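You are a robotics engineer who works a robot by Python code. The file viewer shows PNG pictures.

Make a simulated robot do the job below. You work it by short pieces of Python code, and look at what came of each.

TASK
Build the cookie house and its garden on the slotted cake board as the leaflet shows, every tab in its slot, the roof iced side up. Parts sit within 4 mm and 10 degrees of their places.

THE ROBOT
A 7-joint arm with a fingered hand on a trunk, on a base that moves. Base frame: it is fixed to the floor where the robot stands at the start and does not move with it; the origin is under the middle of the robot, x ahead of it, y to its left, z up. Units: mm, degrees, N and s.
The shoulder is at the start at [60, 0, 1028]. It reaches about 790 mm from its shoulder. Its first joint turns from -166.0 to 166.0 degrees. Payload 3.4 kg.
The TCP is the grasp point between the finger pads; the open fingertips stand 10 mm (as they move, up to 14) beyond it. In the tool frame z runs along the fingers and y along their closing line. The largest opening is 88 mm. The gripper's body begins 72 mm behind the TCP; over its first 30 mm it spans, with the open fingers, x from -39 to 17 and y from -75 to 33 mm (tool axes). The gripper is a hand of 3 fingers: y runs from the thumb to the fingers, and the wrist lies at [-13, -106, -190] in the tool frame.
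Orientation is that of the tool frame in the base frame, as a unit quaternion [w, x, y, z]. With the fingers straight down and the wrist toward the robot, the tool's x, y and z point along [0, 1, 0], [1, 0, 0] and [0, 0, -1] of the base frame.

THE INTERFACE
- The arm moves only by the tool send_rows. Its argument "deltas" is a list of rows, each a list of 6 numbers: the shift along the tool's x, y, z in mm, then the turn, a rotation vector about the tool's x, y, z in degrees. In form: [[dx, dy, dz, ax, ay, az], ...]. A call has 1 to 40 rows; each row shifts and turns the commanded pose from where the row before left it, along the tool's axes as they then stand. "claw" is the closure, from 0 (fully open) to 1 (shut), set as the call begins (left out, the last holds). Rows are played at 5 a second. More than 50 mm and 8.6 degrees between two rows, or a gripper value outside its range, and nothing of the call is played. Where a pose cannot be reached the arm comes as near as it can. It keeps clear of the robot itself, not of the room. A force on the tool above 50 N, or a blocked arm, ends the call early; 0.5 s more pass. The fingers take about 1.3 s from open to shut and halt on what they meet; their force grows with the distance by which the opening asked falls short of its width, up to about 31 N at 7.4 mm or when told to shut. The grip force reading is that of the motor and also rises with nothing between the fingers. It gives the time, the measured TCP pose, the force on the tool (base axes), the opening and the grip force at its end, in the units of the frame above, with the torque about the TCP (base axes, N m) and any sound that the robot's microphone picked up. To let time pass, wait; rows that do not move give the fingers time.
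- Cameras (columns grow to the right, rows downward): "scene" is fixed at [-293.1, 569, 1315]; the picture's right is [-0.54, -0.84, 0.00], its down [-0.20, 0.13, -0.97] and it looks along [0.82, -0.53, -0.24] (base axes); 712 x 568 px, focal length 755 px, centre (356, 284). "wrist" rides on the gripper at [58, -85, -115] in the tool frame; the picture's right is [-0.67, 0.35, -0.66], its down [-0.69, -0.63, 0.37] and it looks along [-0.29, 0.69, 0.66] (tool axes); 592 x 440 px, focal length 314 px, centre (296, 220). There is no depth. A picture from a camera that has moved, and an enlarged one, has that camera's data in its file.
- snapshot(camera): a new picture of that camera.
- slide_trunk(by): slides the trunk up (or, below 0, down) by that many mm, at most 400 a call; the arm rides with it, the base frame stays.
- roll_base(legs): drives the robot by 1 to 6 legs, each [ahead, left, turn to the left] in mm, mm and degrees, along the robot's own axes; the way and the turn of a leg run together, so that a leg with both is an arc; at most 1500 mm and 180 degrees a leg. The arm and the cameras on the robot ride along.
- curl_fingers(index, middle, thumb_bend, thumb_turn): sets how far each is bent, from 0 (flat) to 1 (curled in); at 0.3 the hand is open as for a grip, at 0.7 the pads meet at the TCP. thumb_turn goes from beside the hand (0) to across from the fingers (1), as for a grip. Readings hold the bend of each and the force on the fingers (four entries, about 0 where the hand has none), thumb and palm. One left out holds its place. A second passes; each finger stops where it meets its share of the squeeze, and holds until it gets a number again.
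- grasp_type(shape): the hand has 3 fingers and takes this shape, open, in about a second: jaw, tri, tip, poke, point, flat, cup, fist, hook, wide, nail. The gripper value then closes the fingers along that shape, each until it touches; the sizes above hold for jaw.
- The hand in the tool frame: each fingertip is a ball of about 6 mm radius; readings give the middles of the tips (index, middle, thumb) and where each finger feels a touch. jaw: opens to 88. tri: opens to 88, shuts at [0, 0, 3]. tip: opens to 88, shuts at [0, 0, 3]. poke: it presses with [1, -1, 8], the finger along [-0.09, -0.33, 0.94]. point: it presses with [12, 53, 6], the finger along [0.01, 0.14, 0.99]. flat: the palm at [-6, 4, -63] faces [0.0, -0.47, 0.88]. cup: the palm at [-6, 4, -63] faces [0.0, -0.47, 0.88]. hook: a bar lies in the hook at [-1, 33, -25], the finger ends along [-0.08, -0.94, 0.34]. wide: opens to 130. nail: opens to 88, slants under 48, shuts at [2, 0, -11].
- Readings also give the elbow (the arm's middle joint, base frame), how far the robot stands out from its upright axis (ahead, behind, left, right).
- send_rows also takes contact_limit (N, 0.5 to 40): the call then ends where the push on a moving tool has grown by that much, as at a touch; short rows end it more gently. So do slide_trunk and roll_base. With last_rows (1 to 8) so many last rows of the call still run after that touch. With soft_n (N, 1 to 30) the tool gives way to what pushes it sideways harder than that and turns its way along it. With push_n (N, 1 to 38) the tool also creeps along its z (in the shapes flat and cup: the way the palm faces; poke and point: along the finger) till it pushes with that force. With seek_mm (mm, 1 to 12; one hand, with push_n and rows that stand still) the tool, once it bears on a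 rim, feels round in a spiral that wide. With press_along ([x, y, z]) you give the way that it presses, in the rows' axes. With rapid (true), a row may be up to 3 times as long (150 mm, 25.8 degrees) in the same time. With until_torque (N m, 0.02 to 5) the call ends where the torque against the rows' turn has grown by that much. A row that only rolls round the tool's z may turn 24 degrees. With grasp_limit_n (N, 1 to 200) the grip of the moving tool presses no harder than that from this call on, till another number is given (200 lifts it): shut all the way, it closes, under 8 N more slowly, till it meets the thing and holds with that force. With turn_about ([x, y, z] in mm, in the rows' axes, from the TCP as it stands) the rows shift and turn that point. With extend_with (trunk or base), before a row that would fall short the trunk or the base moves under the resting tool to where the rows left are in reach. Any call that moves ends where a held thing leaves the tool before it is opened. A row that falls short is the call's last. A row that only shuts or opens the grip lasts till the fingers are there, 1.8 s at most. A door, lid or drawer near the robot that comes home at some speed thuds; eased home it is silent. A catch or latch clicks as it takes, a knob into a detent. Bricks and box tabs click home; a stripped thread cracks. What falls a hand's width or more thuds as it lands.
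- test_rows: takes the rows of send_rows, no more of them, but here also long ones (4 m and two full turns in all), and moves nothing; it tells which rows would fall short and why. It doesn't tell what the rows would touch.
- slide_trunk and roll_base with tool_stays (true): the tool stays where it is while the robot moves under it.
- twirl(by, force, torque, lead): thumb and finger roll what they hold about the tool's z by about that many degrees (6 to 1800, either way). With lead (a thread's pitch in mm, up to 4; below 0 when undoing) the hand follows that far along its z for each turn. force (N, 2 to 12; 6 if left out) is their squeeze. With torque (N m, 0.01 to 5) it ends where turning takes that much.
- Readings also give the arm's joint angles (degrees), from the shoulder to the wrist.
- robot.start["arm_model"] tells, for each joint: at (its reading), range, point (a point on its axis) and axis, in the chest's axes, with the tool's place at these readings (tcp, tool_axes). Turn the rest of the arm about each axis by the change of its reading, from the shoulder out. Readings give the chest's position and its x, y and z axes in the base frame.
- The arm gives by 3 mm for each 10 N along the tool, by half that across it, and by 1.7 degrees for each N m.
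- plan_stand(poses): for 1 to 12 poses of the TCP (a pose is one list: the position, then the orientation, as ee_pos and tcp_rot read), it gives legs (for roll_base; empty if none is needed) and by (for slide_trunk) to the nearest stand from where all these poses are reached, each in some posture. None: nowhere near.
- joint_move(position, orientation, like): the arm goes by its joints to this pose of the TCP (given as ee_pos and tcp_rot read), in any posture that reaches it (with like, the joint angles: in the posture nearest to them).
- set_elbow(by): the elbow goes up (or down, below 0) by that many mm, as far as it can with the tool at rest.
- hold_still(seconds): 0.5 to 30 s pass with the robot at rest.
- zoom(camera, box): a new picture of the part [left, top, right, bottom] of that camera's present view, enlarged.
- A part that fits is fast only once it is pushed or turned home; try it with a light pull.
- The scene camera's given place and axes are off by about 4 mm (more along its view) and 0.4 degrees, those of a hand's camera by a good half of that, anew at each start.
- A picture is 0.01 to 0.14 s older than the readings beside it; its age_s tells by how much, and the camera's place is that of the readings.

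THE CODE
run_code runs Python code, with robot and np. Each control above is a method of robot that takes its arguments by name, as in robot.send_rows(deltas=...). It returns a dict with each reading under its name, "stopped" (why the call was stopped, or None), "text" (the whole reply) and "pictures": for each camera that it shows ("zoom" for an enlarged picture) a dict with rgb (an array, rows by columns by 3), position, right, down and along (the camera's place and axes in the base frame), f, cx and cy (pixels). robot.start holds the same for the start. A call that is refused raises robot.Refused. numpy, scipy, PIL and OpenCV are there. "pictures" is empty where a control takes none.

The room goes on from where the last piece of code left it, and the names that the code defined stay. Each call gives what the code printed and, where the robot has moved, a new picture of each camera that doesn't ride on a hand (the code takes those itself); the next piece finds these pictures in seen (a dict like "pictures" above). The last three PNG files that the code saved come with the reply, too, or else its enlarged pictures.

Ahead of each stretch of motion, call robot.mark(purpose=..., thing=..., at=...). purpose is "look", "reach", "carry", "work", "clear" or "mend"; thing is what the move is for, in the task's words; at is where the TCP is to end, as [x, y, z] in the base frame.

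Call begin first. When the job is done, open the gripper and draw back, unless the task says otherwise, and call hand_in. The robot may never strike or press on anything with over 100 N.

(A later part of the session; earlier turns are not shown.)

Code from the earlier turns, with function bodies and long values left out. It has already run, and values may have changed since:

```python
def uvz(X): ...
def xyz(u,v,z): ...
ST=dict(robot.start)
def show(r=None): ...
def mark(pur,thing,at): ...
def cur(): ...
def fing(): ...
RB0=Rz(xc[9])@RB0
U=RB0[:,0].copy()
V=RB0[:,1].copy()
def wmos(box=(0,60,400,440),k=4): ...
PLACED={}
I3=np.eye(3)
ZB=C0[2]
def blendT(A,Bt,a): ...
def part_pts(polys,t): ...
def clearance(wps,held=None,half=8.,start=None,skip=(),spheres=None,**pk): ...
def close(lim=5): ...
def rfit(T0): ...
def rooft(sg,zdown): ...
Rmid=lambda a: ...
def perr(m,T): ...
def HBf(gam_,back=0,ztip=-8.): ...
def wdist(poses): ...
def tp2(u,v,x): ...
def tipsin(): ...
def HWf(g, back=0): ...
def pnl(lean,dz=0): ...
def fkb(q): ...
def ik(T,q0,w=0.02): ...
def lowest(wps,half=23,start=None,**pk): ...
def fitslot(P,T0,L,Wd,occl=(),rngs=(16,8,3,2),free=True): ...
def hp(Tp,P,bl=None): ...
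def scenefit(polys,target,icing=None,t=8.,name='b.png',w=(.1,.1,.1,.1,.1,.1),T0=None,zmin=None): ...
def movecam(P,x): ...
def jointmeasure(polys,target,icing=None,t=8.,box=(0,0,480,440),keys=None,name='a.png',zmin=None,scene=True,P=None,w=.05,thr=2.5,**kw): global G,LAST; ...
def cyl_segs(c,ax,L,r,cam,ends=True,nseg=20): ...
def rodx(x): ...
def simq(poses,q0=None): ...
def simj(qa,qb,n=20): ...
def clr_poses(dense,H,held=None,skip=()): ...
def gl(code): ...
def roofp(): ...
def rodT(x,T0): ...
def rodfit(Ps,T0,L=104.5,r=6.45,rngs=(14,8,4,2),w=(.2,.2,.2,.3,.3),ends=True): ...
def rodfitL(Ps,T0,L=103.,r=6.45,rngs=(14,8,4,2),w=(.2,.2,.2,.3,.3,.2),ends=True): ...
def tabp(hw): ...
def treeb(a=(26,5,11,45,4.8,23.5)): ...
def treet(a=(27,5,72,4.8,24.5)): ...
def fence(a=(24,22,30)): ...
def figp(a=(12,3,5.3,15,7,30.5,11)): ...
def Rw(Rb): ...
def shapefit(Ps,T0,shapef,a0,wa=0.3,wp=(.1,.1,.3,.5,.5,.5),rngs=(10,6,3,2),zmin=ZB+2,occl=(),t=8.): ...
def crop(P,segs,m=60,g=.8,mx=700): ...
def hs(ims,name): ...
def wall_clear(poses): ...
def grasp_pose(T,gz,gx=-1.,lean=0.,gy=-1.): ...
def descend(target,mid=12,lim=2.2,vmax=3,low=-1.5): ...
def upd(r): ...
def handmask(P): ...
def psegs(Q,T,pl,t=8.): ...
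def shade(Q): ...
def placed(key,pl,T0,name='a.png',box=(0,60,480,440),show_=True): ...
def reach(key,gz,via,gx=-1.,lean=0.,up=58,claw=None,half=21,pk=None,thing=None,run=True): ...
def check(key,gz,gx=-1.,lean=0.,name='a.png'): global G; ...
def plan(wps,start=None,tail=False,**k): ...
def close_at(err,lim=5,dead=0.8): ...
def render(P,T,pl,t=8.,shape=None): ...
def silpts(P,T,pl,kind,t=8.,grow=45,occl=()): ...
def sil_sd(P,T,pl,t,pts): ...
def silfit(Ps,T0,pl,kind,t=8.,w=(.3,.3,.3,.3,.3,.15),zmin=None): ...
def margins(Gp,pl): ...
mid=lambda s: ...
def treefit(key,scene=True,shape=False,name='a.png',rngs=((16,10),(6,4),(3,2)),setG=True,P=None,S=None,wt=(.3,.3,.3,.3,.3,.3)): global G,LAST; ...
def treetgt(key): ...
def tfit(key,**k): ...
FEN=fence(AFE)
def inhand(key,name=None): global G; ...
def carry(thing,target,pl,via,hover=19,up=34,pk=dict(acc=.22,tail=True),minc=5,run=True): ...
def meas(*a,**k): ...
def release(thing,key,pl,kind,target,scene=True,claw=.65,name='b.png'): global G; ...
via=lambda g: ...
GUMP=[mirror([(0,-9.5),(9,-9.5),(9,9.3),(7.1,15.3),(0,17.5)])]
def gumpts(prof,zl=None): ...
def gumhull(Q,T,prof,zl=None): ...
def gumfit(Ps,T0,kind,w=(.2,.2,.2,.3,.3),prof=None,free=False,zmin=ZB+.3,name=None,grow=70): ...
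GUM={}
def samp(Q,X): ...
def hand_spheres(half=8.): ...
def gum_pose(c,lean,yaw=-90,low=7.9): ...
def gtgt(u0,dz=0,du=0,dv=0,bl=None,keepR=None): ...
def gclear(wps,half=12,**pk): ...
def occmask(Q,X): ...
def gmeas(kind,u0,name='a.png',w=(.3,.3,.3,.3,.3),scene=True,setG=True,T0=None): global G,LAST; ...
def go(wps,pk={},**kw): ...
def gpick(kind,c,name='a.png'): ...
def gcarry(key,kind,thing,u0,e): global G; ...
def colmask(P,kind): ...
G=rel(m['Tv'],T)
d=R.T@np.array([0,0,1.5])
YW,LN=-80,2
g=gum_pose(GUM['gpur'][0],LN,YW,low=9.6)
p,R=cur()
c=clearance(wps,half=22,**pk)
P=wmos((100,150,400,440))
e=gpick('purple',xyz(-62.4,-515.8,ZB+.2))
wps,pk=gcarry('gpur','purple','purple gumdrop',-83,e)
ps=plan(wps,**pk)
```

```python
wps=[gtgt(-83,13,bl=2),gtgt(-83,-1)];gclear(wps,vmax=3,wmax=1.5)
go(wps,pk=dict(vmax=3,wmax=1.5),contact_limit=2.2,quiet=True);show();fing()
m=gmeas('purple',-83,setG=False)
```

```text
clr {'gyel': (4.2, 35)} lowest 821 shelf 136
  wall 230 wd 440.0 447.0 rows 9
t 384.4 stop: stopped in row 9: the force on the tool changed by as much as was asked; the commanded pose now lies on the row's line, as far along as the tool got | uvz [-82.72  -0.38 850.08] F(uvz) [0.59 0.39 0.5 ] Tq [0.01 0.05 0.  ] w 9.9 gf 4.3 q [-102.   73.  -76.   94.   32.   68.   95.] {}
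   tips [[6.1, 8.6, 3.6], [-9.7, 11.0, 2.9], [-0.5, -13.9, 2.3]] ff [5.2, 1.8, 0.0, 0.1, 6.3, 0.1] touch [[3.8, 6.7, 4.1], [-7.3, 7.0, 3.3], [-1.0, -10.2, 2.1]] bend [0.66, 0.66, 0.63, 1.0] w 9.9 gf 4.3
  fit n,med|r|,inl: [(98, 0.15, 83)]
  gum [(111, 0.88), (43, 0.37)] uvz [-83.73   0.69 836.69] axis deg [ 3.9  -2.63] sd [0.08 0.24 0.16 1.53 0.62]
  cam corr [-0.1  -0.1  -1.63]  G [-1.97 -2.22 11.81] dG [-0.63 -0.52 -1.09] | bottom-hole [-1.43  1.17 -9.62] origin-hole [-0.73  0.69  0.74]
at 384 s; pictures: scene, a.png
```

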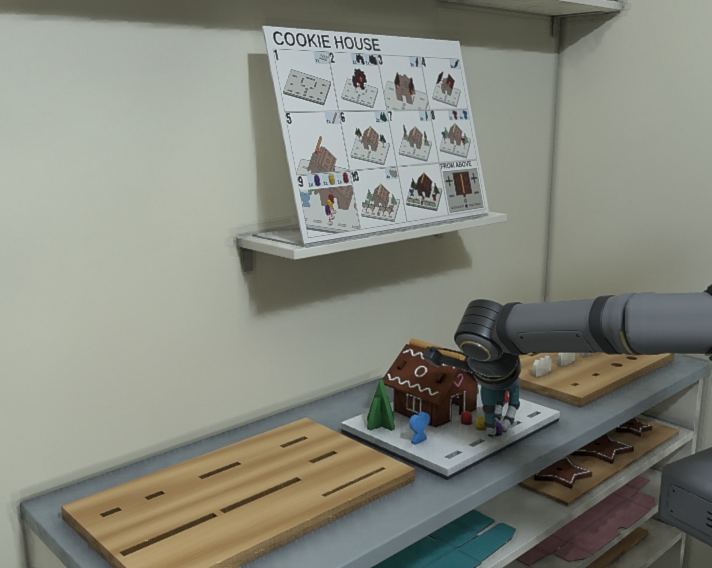

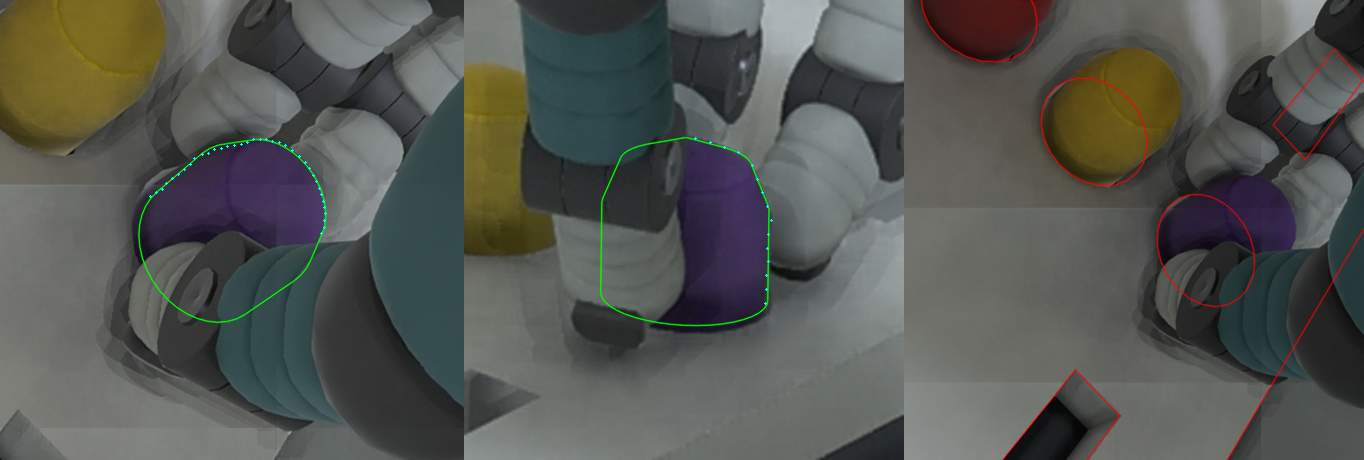

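```python
p,R=cur();mark('clear','purple gumdrop',p+[0,0,32])
d=R.T@np.array([0,0,1.2]);upd(robot.send_rows(deltas=[[*d,0,0,0],[0]*6,[0]*6],claw=0.66));ST['prior']=None;ST['est']=(cur()[0],blendT((p,R),cur(),.2)[1]);show();fing()
m=gmeas('purple',-83,setG=False,T0=(xyz(-83,0,ZB),RB0),w=(1,1,.3,1,1),name='b.png')
assert abs(uvz(m['T'][0])[2]-ZB)<1.5
PLACED['gpur']=((np.array([-83.,0,0]),I3),GUMP,18.)
p,R=cur();pk=dict(acc=.22,tail=True)
via=lambda g:[(p+[0,0,34],R,14),(xyz(-80,-130,908),blendT((p,R),g,.5)[1],50)]
wps=reach('f1',19,via,gx=-2,up=40,run=False,pk=pk);print(simq(plan(wps))[::3].round(0))
reach('f1',19,via,gx=-2,up=40,pk=pk,thing='fence');print(margins(G,FEN))
```

```text
t 385.5 stop: None | uvz [-81.96  -1.35 851.29] F(uvz) [-0.82 -0.55 -0.7 ] Tq [ 0.01 -0.   -0.01] w 27.2 gf 0.1 q [-102.   72.  -76.   94.   32.   68.   95.] {}
   tips [[5.9, 20.0, 2.7], [-10.0, 19.7, 2.6], [-1.4, -22.0, 3.9]] ff [0.0, 0.1, 0.0, 0.0, 0.1, 0.0] touch None bend [0.57, 0.58, 0.6, 1.0] w 27.2 gf 0.1
  fit n,med|r|,inl: [(97, 0.17, 77)]
  gum [(122, 0.4), (49, 0.23)] uvz [-82.49   0.27 836.43] axis deg [ 0.54 -0.17] sd [0.12 0.17 0.13 0.81 0.78]
  cam corr [-0.13  0.64 -0.41]  G [-1.25 -1.84 14.23] dG [ 0.1  -0.15  1.32] | bottom-hole [ 0.41  0.3  -9.91] origin-hole [0.51 0.27 0.49]
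  clearance (hand,part) {'gyel': (8.8, 99.0), 'gpur': (3.5, 99.0), 'f1': (8.7, 99.0)} shelf 107 rows 23
  wall 144 wd 318.0 441.0
[[-102.   72.  -77.   94.   31.   69.   95.    0.]
 [-104.   68.  -80.   97.   29.   68.   91.    0.]
 [-108.   59.  -83.  113.   26.   49.   72.    0.]
 [-104.   38.  -84.  127.   18.   23.   44.    0.]
 [ -54.   16.  -48.  122.   16.   10.    2.    0.]
 [  -9.   20.  -11.  112.   40.   15.  -46.    0.]
 [   1.   26.   -2.  109.   47.   12.  -57.    0.]]
  clearance (hand,part) {'gyel': (8.8, 99.0), 'gpur': (3.5, 99.0), 'f1': (8.7, 99.0)} shelf 107 rows 23
  wall 144 wd 318.0 441.0
t 390.4 stop: None | uvz [  10.16 -264.15  854.05] F(uvz) [-1.27  0.25 -0.6 ] Tq [-0.02  0.01  0.01] w 29.6 gf 0.0 q [  6.  27.   4. 110.  44.  10. -55.] {}
   rows 23 err [-0.46 -1.64 -1.1 ] [ 0.02 -0.01 -0.15] shelf 107
  score 67 sd [0.26 0.07 0.22 0.17 0.27 0.15]
 uvz [   9.09 -264.28  836.38] rot [ 0.08  0.04 -0.75]
  G [ 0.35 -0.92 18.52] to go [0.13 2.33 0.48] [ 0.03  0.06 -0.04]
([[5.0, 15.2], [-9.3, 15.0], [-0.1, 15.8]], array([ 7.6,  7.3, 10. ]))
at 390 s; pictures: scene, b.png, a.png
```

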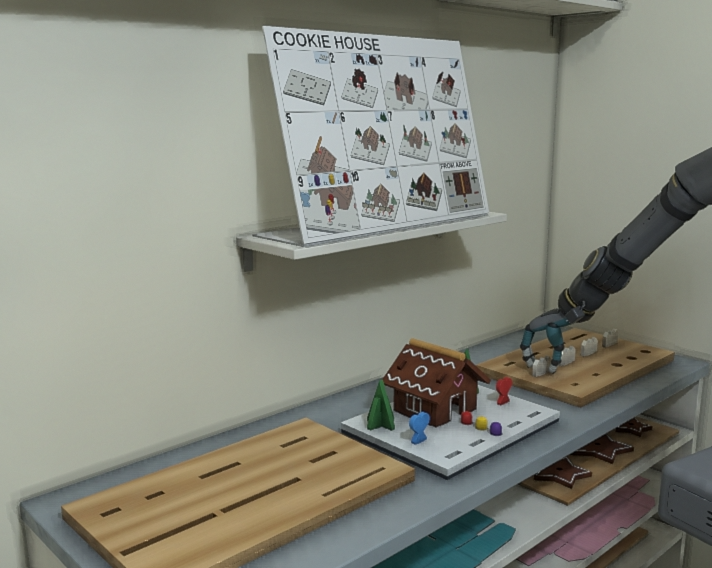

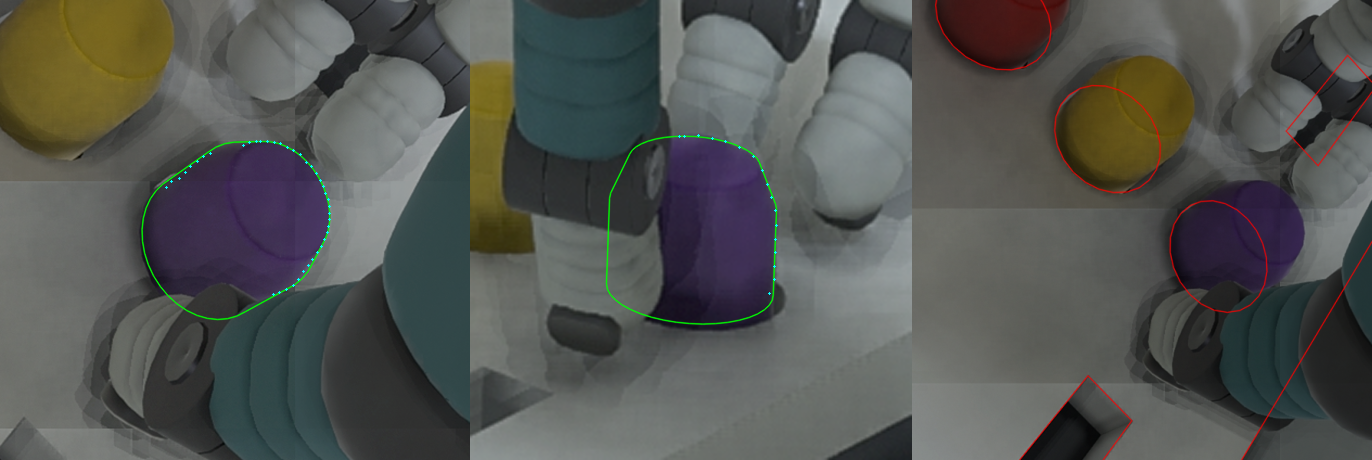

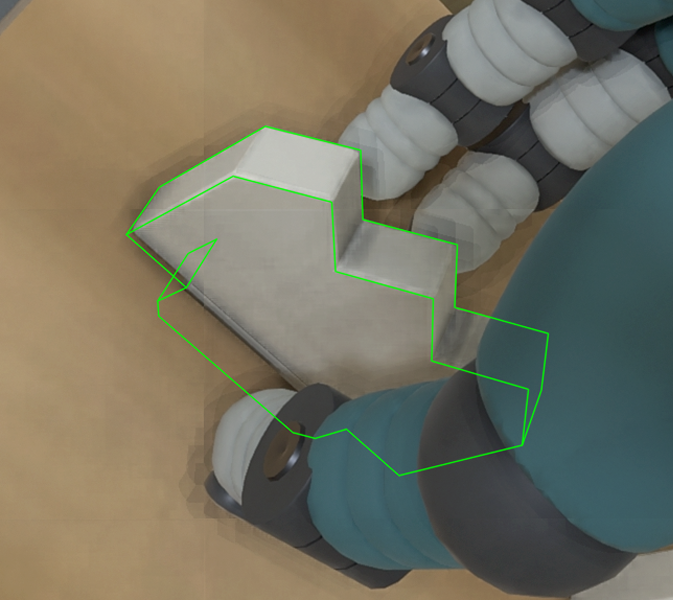

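```python
close(5);inhand('f1','b.png')
TF=lambda v:(np.array([-83.,v,0.3]),I3)
carry('fence',TF(99),FEN,lambda hv:[(xyz(-88,-135,897),hv[1],50),(hv[0]+[0,0,22]-V*25,hv[1],18)],up=36,minc=8)
meas(FEN,None,TF(99));
```

```text
t 392.0 stop: None | uvz [  10.12 -263.46  854.35] F(uvz) [-0.22 -0.06  0.2 ] Tq [ 0.02 -0.   -0.01] w 4.8 gf 5.0 q [  6.  27.   4. 110.  44.  10. -55.] {}
   tips [[4.8, 6.7, 2.7], [-8.9, 6.8, 3.0], [-0.1, -9.9, 1.9]] ff [2.9, 1.9, 0.1, 0.0, 4.5, 0.0] touch [[5.2, 2.9, 3.2], [-8.3, 2.5, 2.6], [-1.0, -5.1, 1.8]] bend [0.69, 0.69, 0.67, 1.0] w 4.8 gf 5.0
  score 62 sd [0.21 0.07 0.17 0.13 0.33 0.17]
 uvz [   8.51 -264.16  836.3 ] rot [ 0.07  1.03 -2.21]
  G [ 0.34 -1.65 18.59]
  clearance (hand,part) {'gyel': (34.2, 22.0), 'gpur': (32.4, 15.2)} shelf 110 rows 19
  wall 145 wd 288.0 388.0
t 396.4 stop: None | uvz [-81.38 100.2  872.55] F(uvz) [-0.18  0.14  0.5 ] Tq [ 0.    0.   -0.01] w 1.8 gf 4.7 q [-89.  30. -40. 110. -22.  19.  64.] {}
   rows 19 err [ 0.31  1.49 -1.31] [-0.23  0.1  -0.02] shelf 110
   tips [[5.2, 7.3, 3.7], [-9.4, 5.9, 3.3], [0.0, -9.6, 2.8]] ff [3.1, 2.1, 0.1, 0.0, 5.2, 0.0] touch [[5.0, 3.6, 3.9], [-8.3, 1.8, 3.9], [-0.6, -4.8, 3.4]] bend [0.68, 0.69, 0.68, 1.0] w 1.8 gf 4.7
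  fit n,med|r|,inl: [(307, 0.1, 307)]
  score 142 sd [0.06 0.03 0.06 0.08 0.12 0.1 ]
  cam corr [0.39 0.14 0.57] [ 0.1  -0.   -0.02]  G [-0.18 -1.58 18.44] dG [-0.52  0.07 -0.15] [-2.6  -1.97 -2.64]
  part-target [ 0.7   0.64 18.46] rot [-2.72 -1.87 -2.74] sd [0.06 0.03 0.06 0.09 0.11 0.1 ]
  true-cmd [0.28 1.05 0.34]
at 396 s; pictures: scene, b.png, a.png
```

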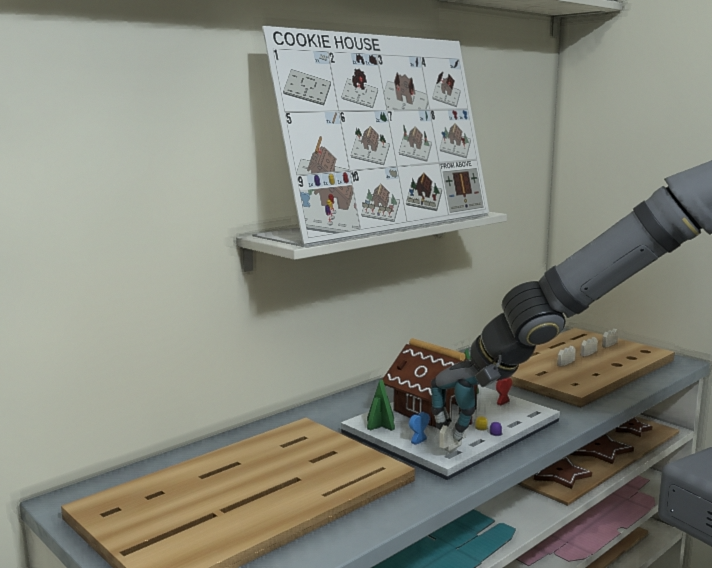

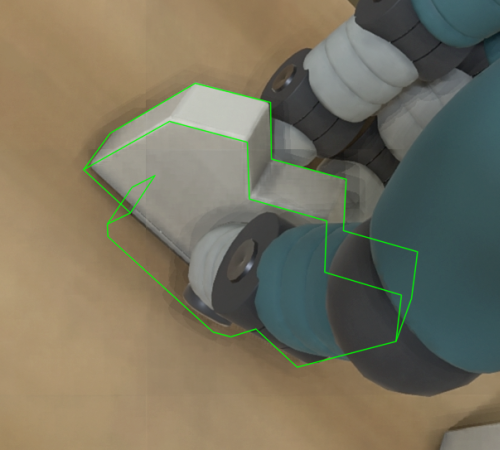

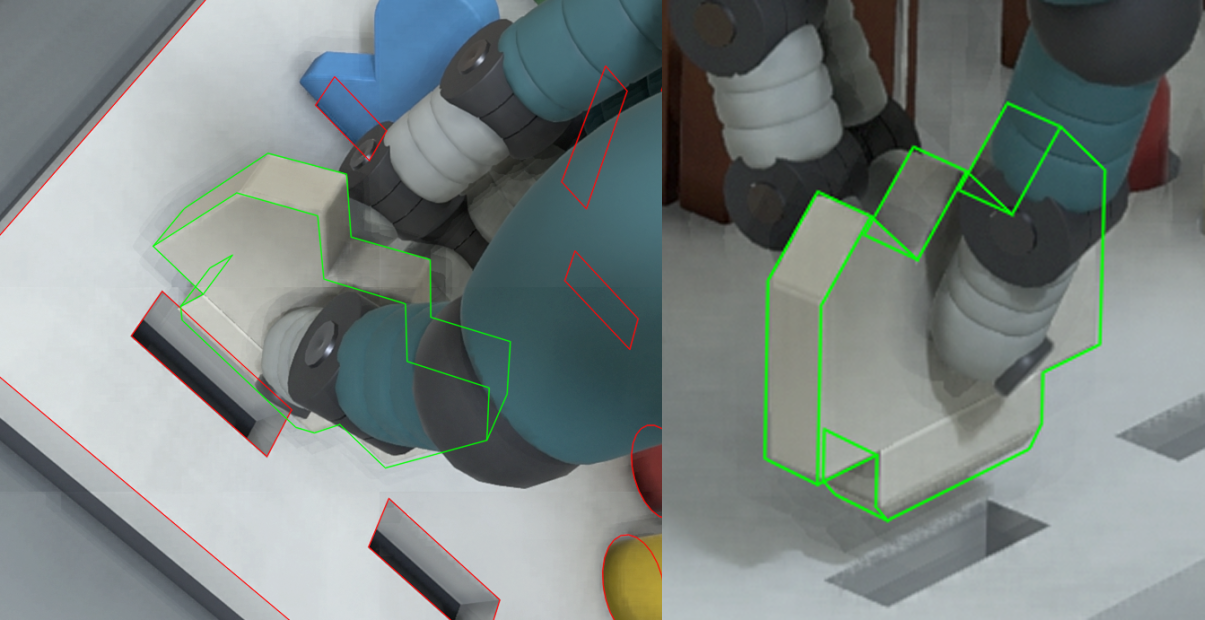

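```python
descend(TF(99));m=meas(FEN,None,TF(99));
```

```text
t 398.5 stop: None | uvz [-81.76  99.16 853.24] F(uvz) [0.16 0.27 0.7 ] Tq [-0.    0.03 -0.02] w 1.8 gf 4.9 q [-83.  30. -34. 112. -20.  14.  60.] {}
   tips [[5.2, 7.3, 3.7], [-9.4, 5.9, 3.3], [0.0, -9.6, 2.8]] ff [3.4, 2.3, 0.0, 0.0, 5.5, 0.1] touch [[5.7, 3.8, 3.7], [-8.9, 2.6, 3.0], [0.6, -5.3, 2.6]] bend [0.68, 0.7, 0.68, 1.0] w 1.8 gf 4.9
  fit n,med|r|,inl: [(247, 0.08, 245)]
  score 113 sd [0.11 0.05 0.1  0.14 0.33 0.12]
  cam corr [ 0.61 -0.1   0.67] [ 0.08  0.05 -0.13]  G [-0.2  -1.08 18.68] dG [-0.02  0.5   0.23] [ 0.01 -0.91  0.25]
  part-target [ 0.07  0.43 -0.76] rot [-0.21 -1.06  0.13] sd [0.1  0.05 0.09 0.14 0.31 0.12]
  true-cmd [-0.5   0.49  0.99]
at 398 s; pictures: scene, a.png
```

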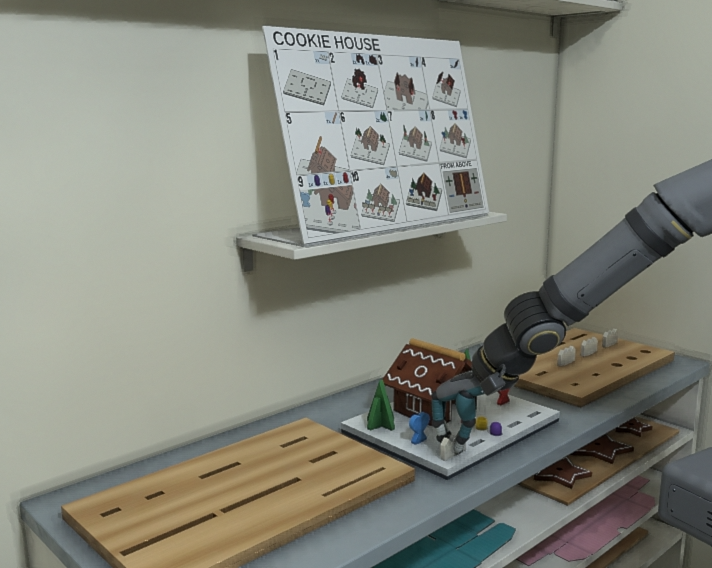

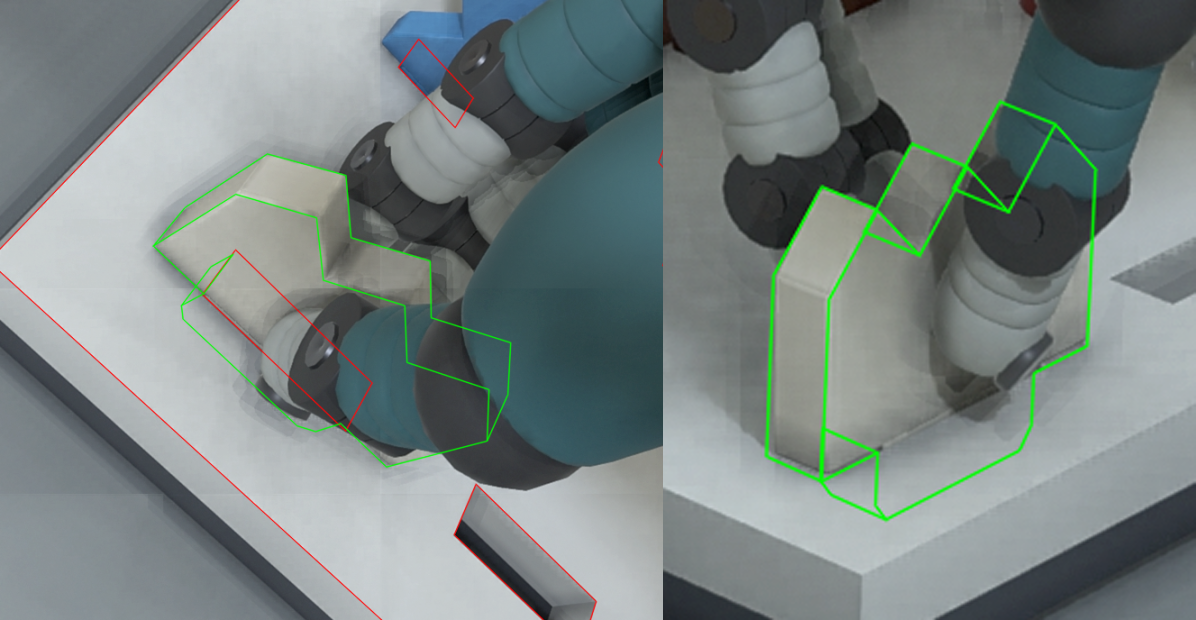

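```python
def next_fence(key_done,v_done,key):
    ok=release('fence',key_done,FEN,None,TF(v_done),claw=.68);assert ok
    p,R=cur();pk=dict(acc=.22,tail=True)
    via=lambda g:[(p+[0,0,36]-U*2,R,15)]+([(xyz(-90,-140,900),blendT((p,R),g,.6)[1],50)] if v_done>-90 else [])
    reach(key,19,via,gx=-2,up=42,pk=pk,thing='fence');print(margins(G,FEN))
next_fence('F99',99,'f2')
```

```text
t 400.0 stop: None | uvz [-81.51  98.91 853.77] F(uvz) [-0.35 -0.24  0.9 ] Tq [0.01 0.01 0.01] w 24.0 gf 0.0 q [-83.  30. -34. 112. -20.  14.  60.] {}
   tips [[5.2, 20.4, 3.6], [-10.4, 20.5, 4.1], [0.3, -21.3, 3.0]] ff [0.1, 0.1, 0.1, 0.0, 0.0, 0.0] touch None bend [0.57, 0.57, 0.59, 1.0] w 24.0 gf 0.0
  fit n,med|r|,inl: [(225, 0.1, 222)]
  score 124 sd [0.11 0.04 0.05 0.11 0.22 0.12]
  cam corr [ 0.19 -0.91 -1.23] [-0.05  0.02 -0.12]  G [-0.15 -2.09 18.13] dG [ 0.42 -0.82  0.59] [0.26 0.8  0.79]
  part-target [-0.94  0.66 -0.9 ] rot [0.2  0.78 0.71] sd [0.11 0.04 0.05 0.11 0.23 0.12]
  clearance (hand,part) {'ra': (22.2, 99.0), 'rb': (22.0, 99.0), 'blue': (17.6, 99.0), 'F99': (7.6, 99.0), 'f2': (8.7, 99.0)} shelf 124 rows 22
  wall 145 wd 289.0 415.0
t 404.7 stop: None | uvz [   9.66 -343.73  852.58] F(uvz) [-0.12 -0.08  0.9 ] Tq [ 0.    0.   -0.01] w 24.0 gf 0.0 q [  3.  32. -13. 102.  64.  23. -78.] {}
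   rows 22 err [ 0.04 -1.23 -2.56] [0.15 0.03 0.22] shelf 124
  score 64 sd [0.24 0.06 0.18 0.12 0.24 0.19]
 uvz [   8.59 -345.15  836.28] rot [0.31 0.35 0.64]
  G [-0.74 -1.29 16.78] to go [-0.22  1.22  2.23] [0.12 0.31 1.08]
([[6.0, 13.5], [-8.3, 13.3], [1.0, 14.1]], array([ 8.9,  8.9, 10.7]))
at 405 s; pictures: scene, b.png, a.png
```

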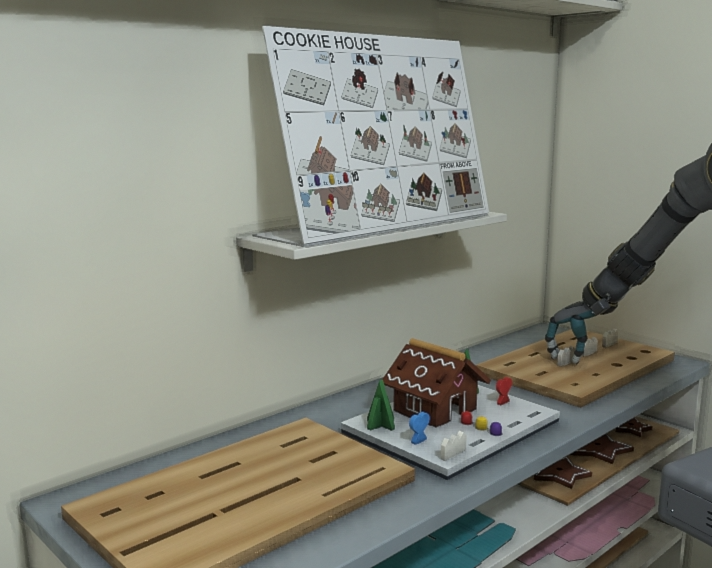

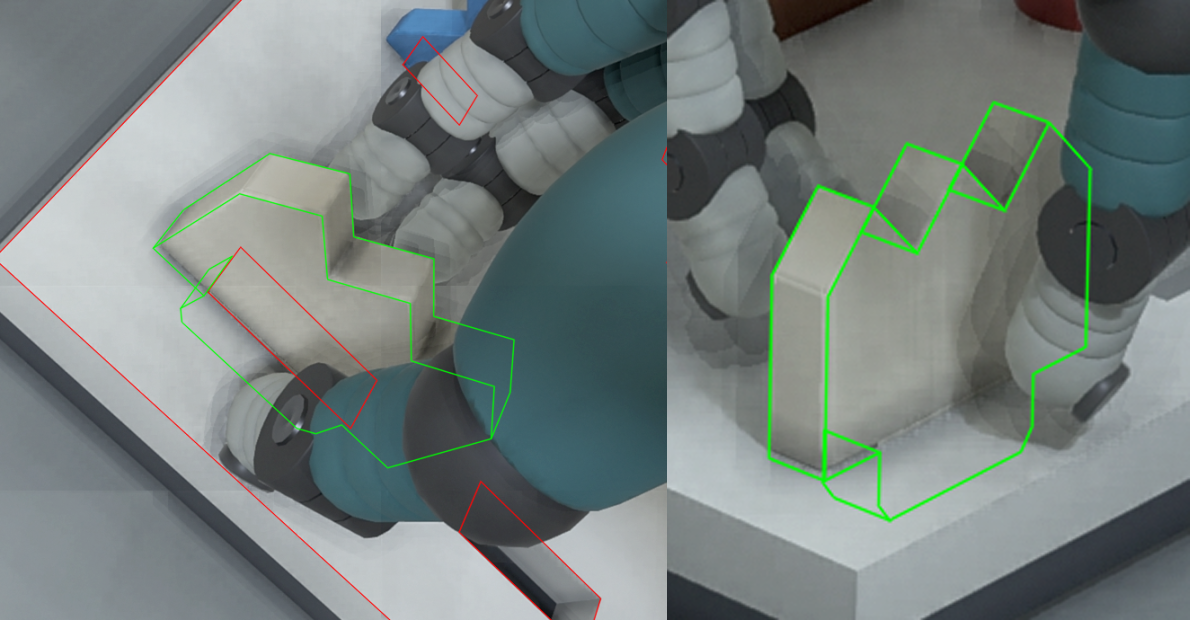

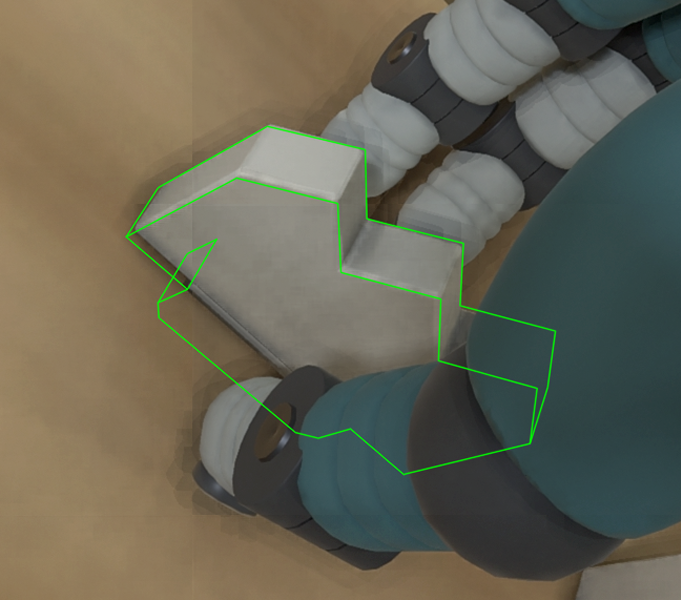

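```python
close(5);inhand('f2','b.png')
carry('fence',TF(43.5),FEN,lambda hv:[(xyz(-88,-150,897),hv[1],50),(hv[0]+[0,0,24]-V*10,hv[1],18)],up=36,hover=20,minc=5)
meas(FEN,None,TF(46));
```

```text
t 406.2 stop: None | uvz [   9.74 -343.16  852.96] F(uvz) [ 1.02 -0.51 -0.1 ] Tq [-0.01  0.   -0.03] w 2.8 gf 5.0 q [  3.  32. -13. 102.  64.  23. -78.] {}
   tips [[4.6, 7.1, 4.3], [-9.0, 8.4, 3.0], [0.1, -9.3, 3.5]] ff [3.6, 1.7, 0.0, 0.1, 5.2, 0.1] touch [[4.4, 2.8, 3.5], [-9.6, 3.8, 2.8], [-0.3, -3.8, 3.5]] bend [0.68, 0.68, 0.68, 1.0] w 2.8 gf 5.0
  score 55 sd [0.3  0.07 0.22 0.14 0.36 0.19]
 uvz [   8.58 -345.45  836.39] rot [-0.    3.2   1.95]
  G [-0.94 -1.31 16.89]
  clearance (hand,part) {'gyel': (28.3, 19.5), 'gpur': (27.2, 13.6), 'F99': (23.8, 8.4)} shelf 130 rows 19
  wall 145 wd 277.0 416.0
t 410.9 stop: None | uvz [-82.33  45.91 872.24] F(uvz) [1.33 0.04 0.1 ] Tq [0.04 0.   0.02] w 2.7 gf 5.2 q [-109.   39.  -67.  120.   32.   14.   18.] {}
   rows 19 err [ 0.25  1.55 -0.94] [-0.19  0.02  0.08] shelf 131
   tips [[4.6, 7.1, 4.3], [-9.2, 8.4, 3.3], [1.3, -9.5, 2.8]] ff [3.7, 1.4, 0.0, 0.1, 5.3, 0.0] touch [[4.6, 3.0, 4.6], [-8.9, 3.5, 2.8], [0.9, -4.7, 2.9]] bend [0.68, 0.68, 0.68, 1.0] w 2.7 gf 5.2
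  fit n,med|r|,inl: [(378, 0.1, 376)]
  score 130 sd [0.06 0.03 0.07 0.11 0.14 0.12]
  cam corr [ 0.06 -0.2  -0.37] [-0.01  0.05  0.02]  G [-0.79 -1.25 16.98] dG [0.15 0.06 0.09] [-1.29 -0.94 -1.51]
  part-target [ 0.26 -2.02 19.04] rot [-1.46 -0.84 -1.48] sd [0.08 0.04 0.07 0.09 0.11 0.11]
  true-cmd [ 0.    0.29 -0.03]
at 411 s; pictures: scene, b.png, a.png
```

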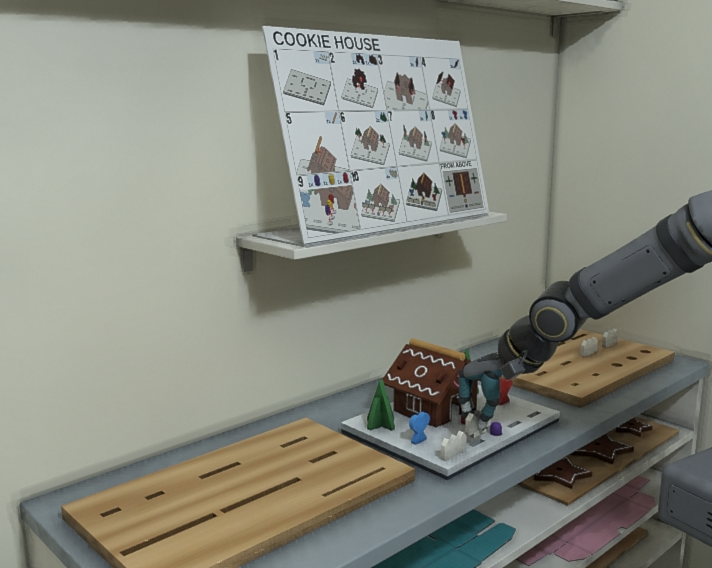

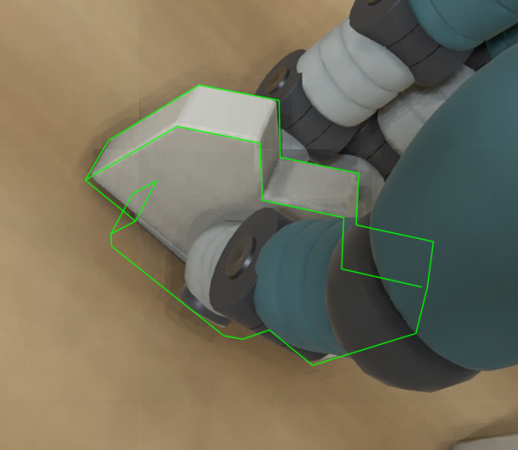

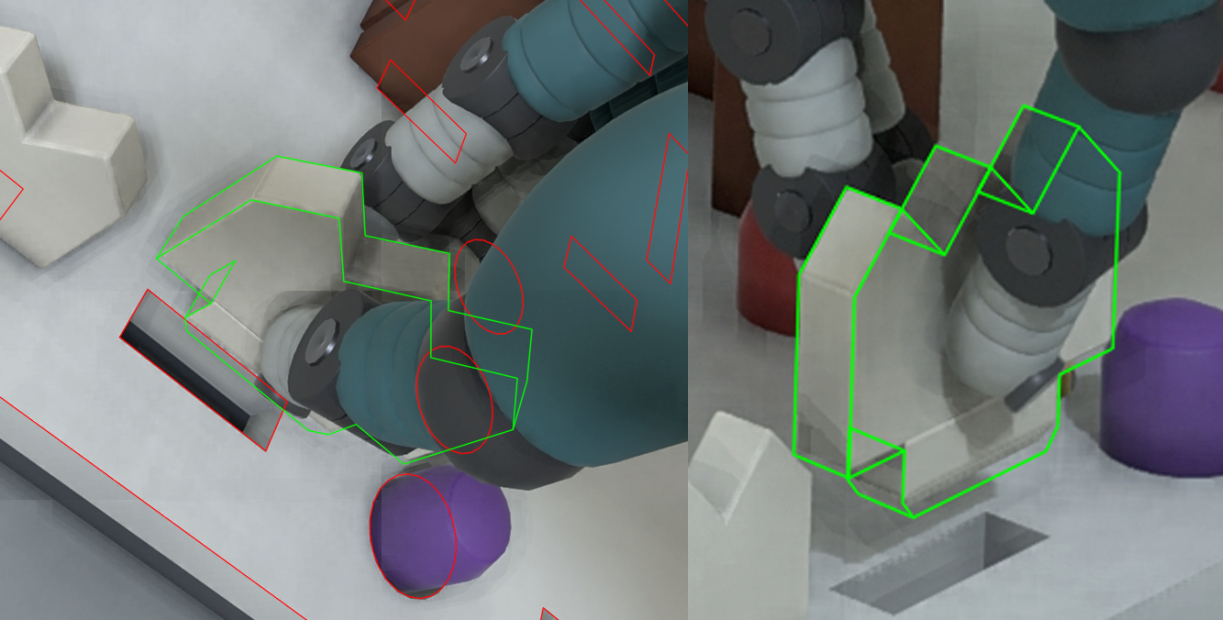

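```python
descend(TF(46));m=meas(FEN,None,TF(46));
```

```text
t 412.9 stop: None | uvz [-82.04  46.35 851.98] F(uvz) [-0.31  0.47  0.9 ] Tq [-0.03  0.02 -0.02] w 2.7 gf 5.4 q [-102.   36.  -59.  121.   33.    9.   15.] {}
   tips [[4.6, 7.1, 4.3], [-9.2, 8.4, 3.3], [1.3, -9.5, 2.8]] ff [4.1, 1.4, 0.0, 0.0, 5.5, 0.0] touch [[5.2, 3.0, 5.1], [-8.9, 3.8, 2.6], [1.2, -5.7, 3.3]] bend [0.68, 0.68, 0.68, 1.0] w 2.7 gf 5.4
  fit n,med|r|,inl: [(305, 0.09, 305)]
  score 109 sd [0.11 0.07 0.1  0.22 0.28 0.15]
  cam corr [-0.49  0.27  0.14] [ 0.06  0.1  -0.05]  G [-0.78 -1.04 16.82] dG [ 0.01  0.21 -0.16] [-0.35 -0.69 -0.57]
  part-target [ 0.42 -0.69 -0.79] rot [-0.38 -0.73 -0.39] sd [0.1  0.07 0.08 0.16 0.24 0.12]
  true-cmd [ 0.19 -0.68  0.54]
at 413 s; pictures: scene, a.png
```

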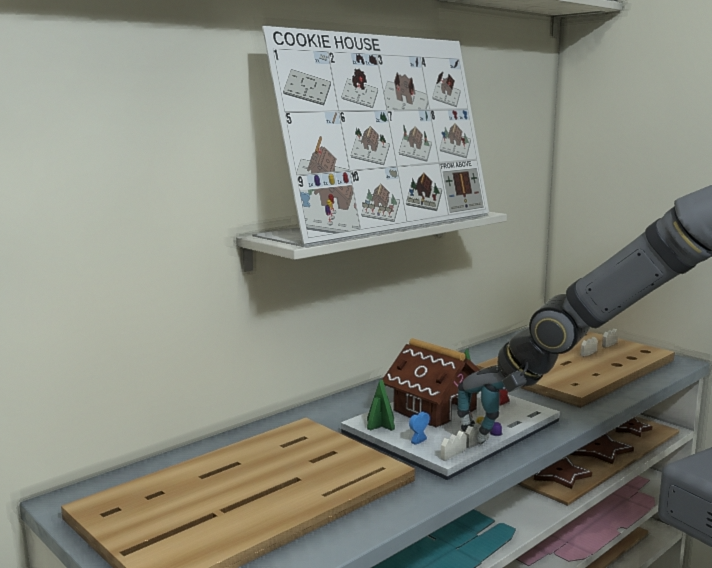

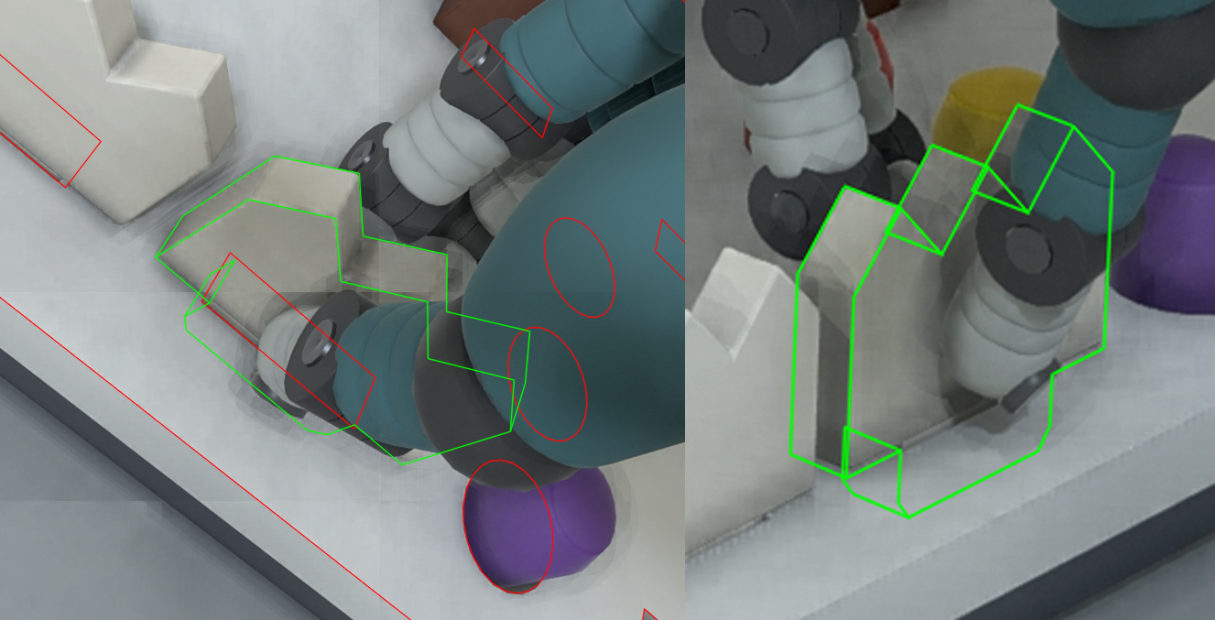

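```python
next_fence('F46',46,'f3')
```

```text
t 414.5 stop: None | uvz [-82.17  45.97 852.09] F(uvz) [0.67 0.28 0.  ] Tq [ 0.02 -0.   -0.02] w 25.4 gf 0.0 q [-102.   36.  -59.  121.   33.    9.   15.] {}
   tips [[5.8, 19.6, 2.3], [-8.8, 19.2, 2.9], [-0.3, -20.3, 3.1]] ff [0.0, 0.0, 0.0, 0.0, 0.0, 0.0] touch None bend [0.57, 0.57, 0.59, 1.0] w 25.4 gf 0.0
  fit n,med|r|,inl: [(291, 0.09, 291)]
  score 127 sd [0.1  0.04 0.05 0.11 0.2  0.11]
  cam corr [-0.52  0.37  0.22] [ 0.06  0.1  -0.06]  G [-0.94 -0.98 16.65] dG [-0.55  0.47  0.85] [-0.2  -0.92 -0.15]
  part-target [ 0.39 -0.67 -0.98] rot [-0.24 -0.89 -0.1 ] sd [0.11 0.08 0.06 0.15 0.23 0.13]
  clearance (hand,part) {'ra': (24.0, 99.0), 'rb': (21.1, 99.0), 'gyel': (21.5, 99.0), 'gpur': (24.2, 99.0), 'F99': (24.0, 99.0), 'F46': (9.0, 99.0), 'f3': (8.7, 99.0)} shelf 140 rows 22
  wall 109 wd 283.0 454.0
t 419.5 stop: None | uvz [   8.49 -421.64  853.53] F(uvz) [-0.31 -0.55  0.5 ] Tq [-0.02 -0.03  0.  ] w 25.5 gf 0.1 q [ -6.  45. -38.  90.  78.  42. -86.] {}
   rows 22 err [-0.13  0.87 -1.61] [0.2  0.02 0.09] shelf 140
  score 59 sd [0.22 0.06 0.18 0.13 0.24 0.17]
 uvz [   8.39 -423.44  837.08] rot [0.12 0.22 0.74]
  G [-1.74 -0.7  17.69] to go [0.34 0.29 1.31] [-0.09  0.23  1.27]
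([[6.9, 14.4], [-7.4, 14.2], [2.0, 15.0]], array([7.9, 8. , 9.3]))
at 419 s; pictures: scene, b.png, a.png
```

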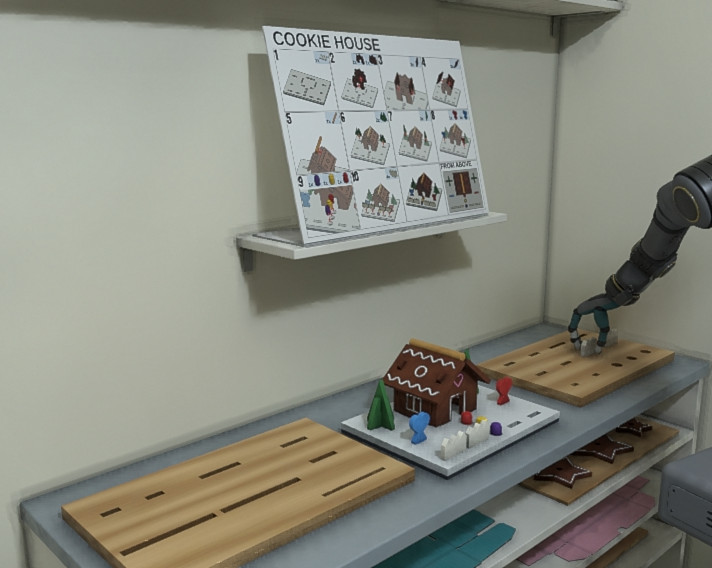

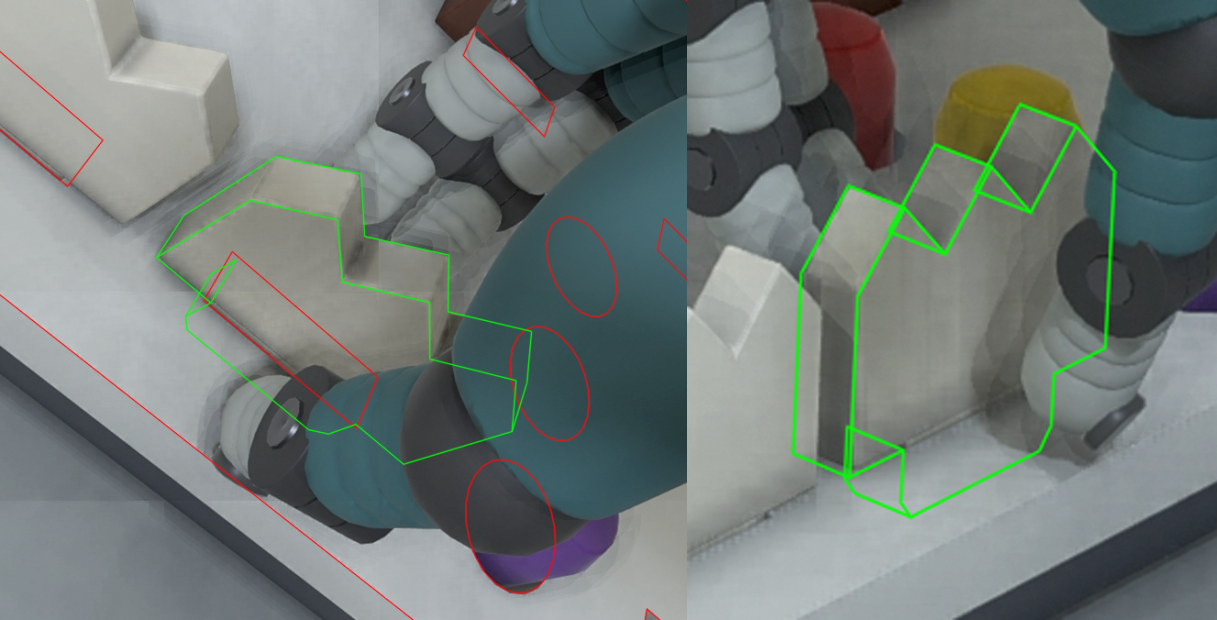

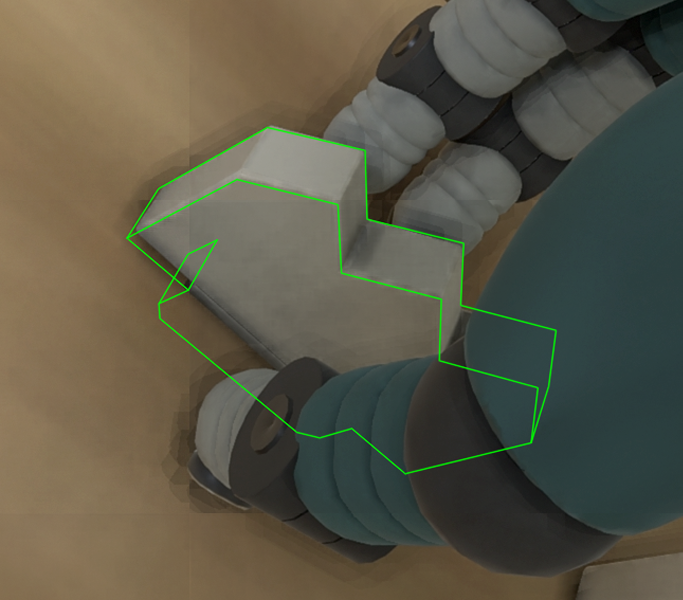

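```python
close(5);inhand('f3','b.png')
carry('fence',TF(-46),FEN,lambda hv:[(xyz(-84,-150,892),hv[1],50),(hv[0]+[0,0,14]-V*22,hv[1],14)],up=36,hover=19,minc=6)
meas(FEN,None,TF(-46));
```

```text
t 421.1 stop: None | uvz [   8.6  -422.05  853.66] F(uvz) [-0.04  0.31  0.3 ] Tq [-0.01 -0.03  0.01] w 4.5 gf 5.2 q [ -6.  45. -38.  90.  78.  42. -86.] {}
   tips [[4.8, 9.0, 3.5], [-9.2, 8.1, 3.8], [-0.7, -7.6, 3.1]] ff [2.4, 3.2, 0.0, 0.0, 5.6, 0.0] touch [[4.1, 4.8, 2.9], [-8.5, 3.9, 3.1], [0.4, -2.9, 2.9]] bend [0.68, 0.68, 0.69, 1.0] w 4.5 gf 5.2
  score 54 sd [0.19 0.07 0.18 0.14 0.32 0.21]
 uvz [   7.99 -423.34  837.1 ] rot [ 1.12  3.23 -2.84]
  G [-1.5  -0.97 17.69]
  clearance (hand,part) {'gyel': (31.4, 21.0), 'gpur': (30.3, 15.6)} shelf 145 rows 18
  wall 108 wd 278.0 454.0
t 425.6 stop: None | uvz [-82.28 -42.91 873.09] F(uvz) [ 0.18 -0.14 -0.1 ] Tq [-0.01  0.   -0.02] w 1.7 gf 4.4 q [-96.  21. -64. 132.  48.   2. -21.] {}
   rows 18 err [0.82 1.28 0.16] [-0.06  0.18  0.12] shelf 145
   tips [[5.1, 9.7, 2.7], [-9.2, 8.1, 3.8], [-0.7, -7.6, 3.1]] ff [3.3, 2.4, 0.1, 0.0, 5.7, 0.0] touch [[4.7, 4.5, 3.3], [-8.7, 3.1, 3.8], [-0.4, -3.3, 2.8]] bend [0.68, 0.68, 0.7, 1.0] w 1.7 gf 4.4
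  fit n,med|r|,inl: [(206, 0.09, 206)]
  score 128 sd [0.05 0.03 0.06 0.08 0.09 0.09]
  cam corr [-0.42 -0.66  0.8 ] [0.05 0.03 0.02]  G [-2.45  0.48 18.64] dG [-0.95  1.45  0.95] [-0.7  -4.72 -4.58]
  part-target [ 2.07 -0.8  18.9 ] rot [-0.71 -4.51 -4.49] sd [0.06 0.04 0.07 0.11 0.15 0.14]
  true-cmd [0.17 0.   0.72]
at 426 s; pictures: scene, b.png, a.png
```

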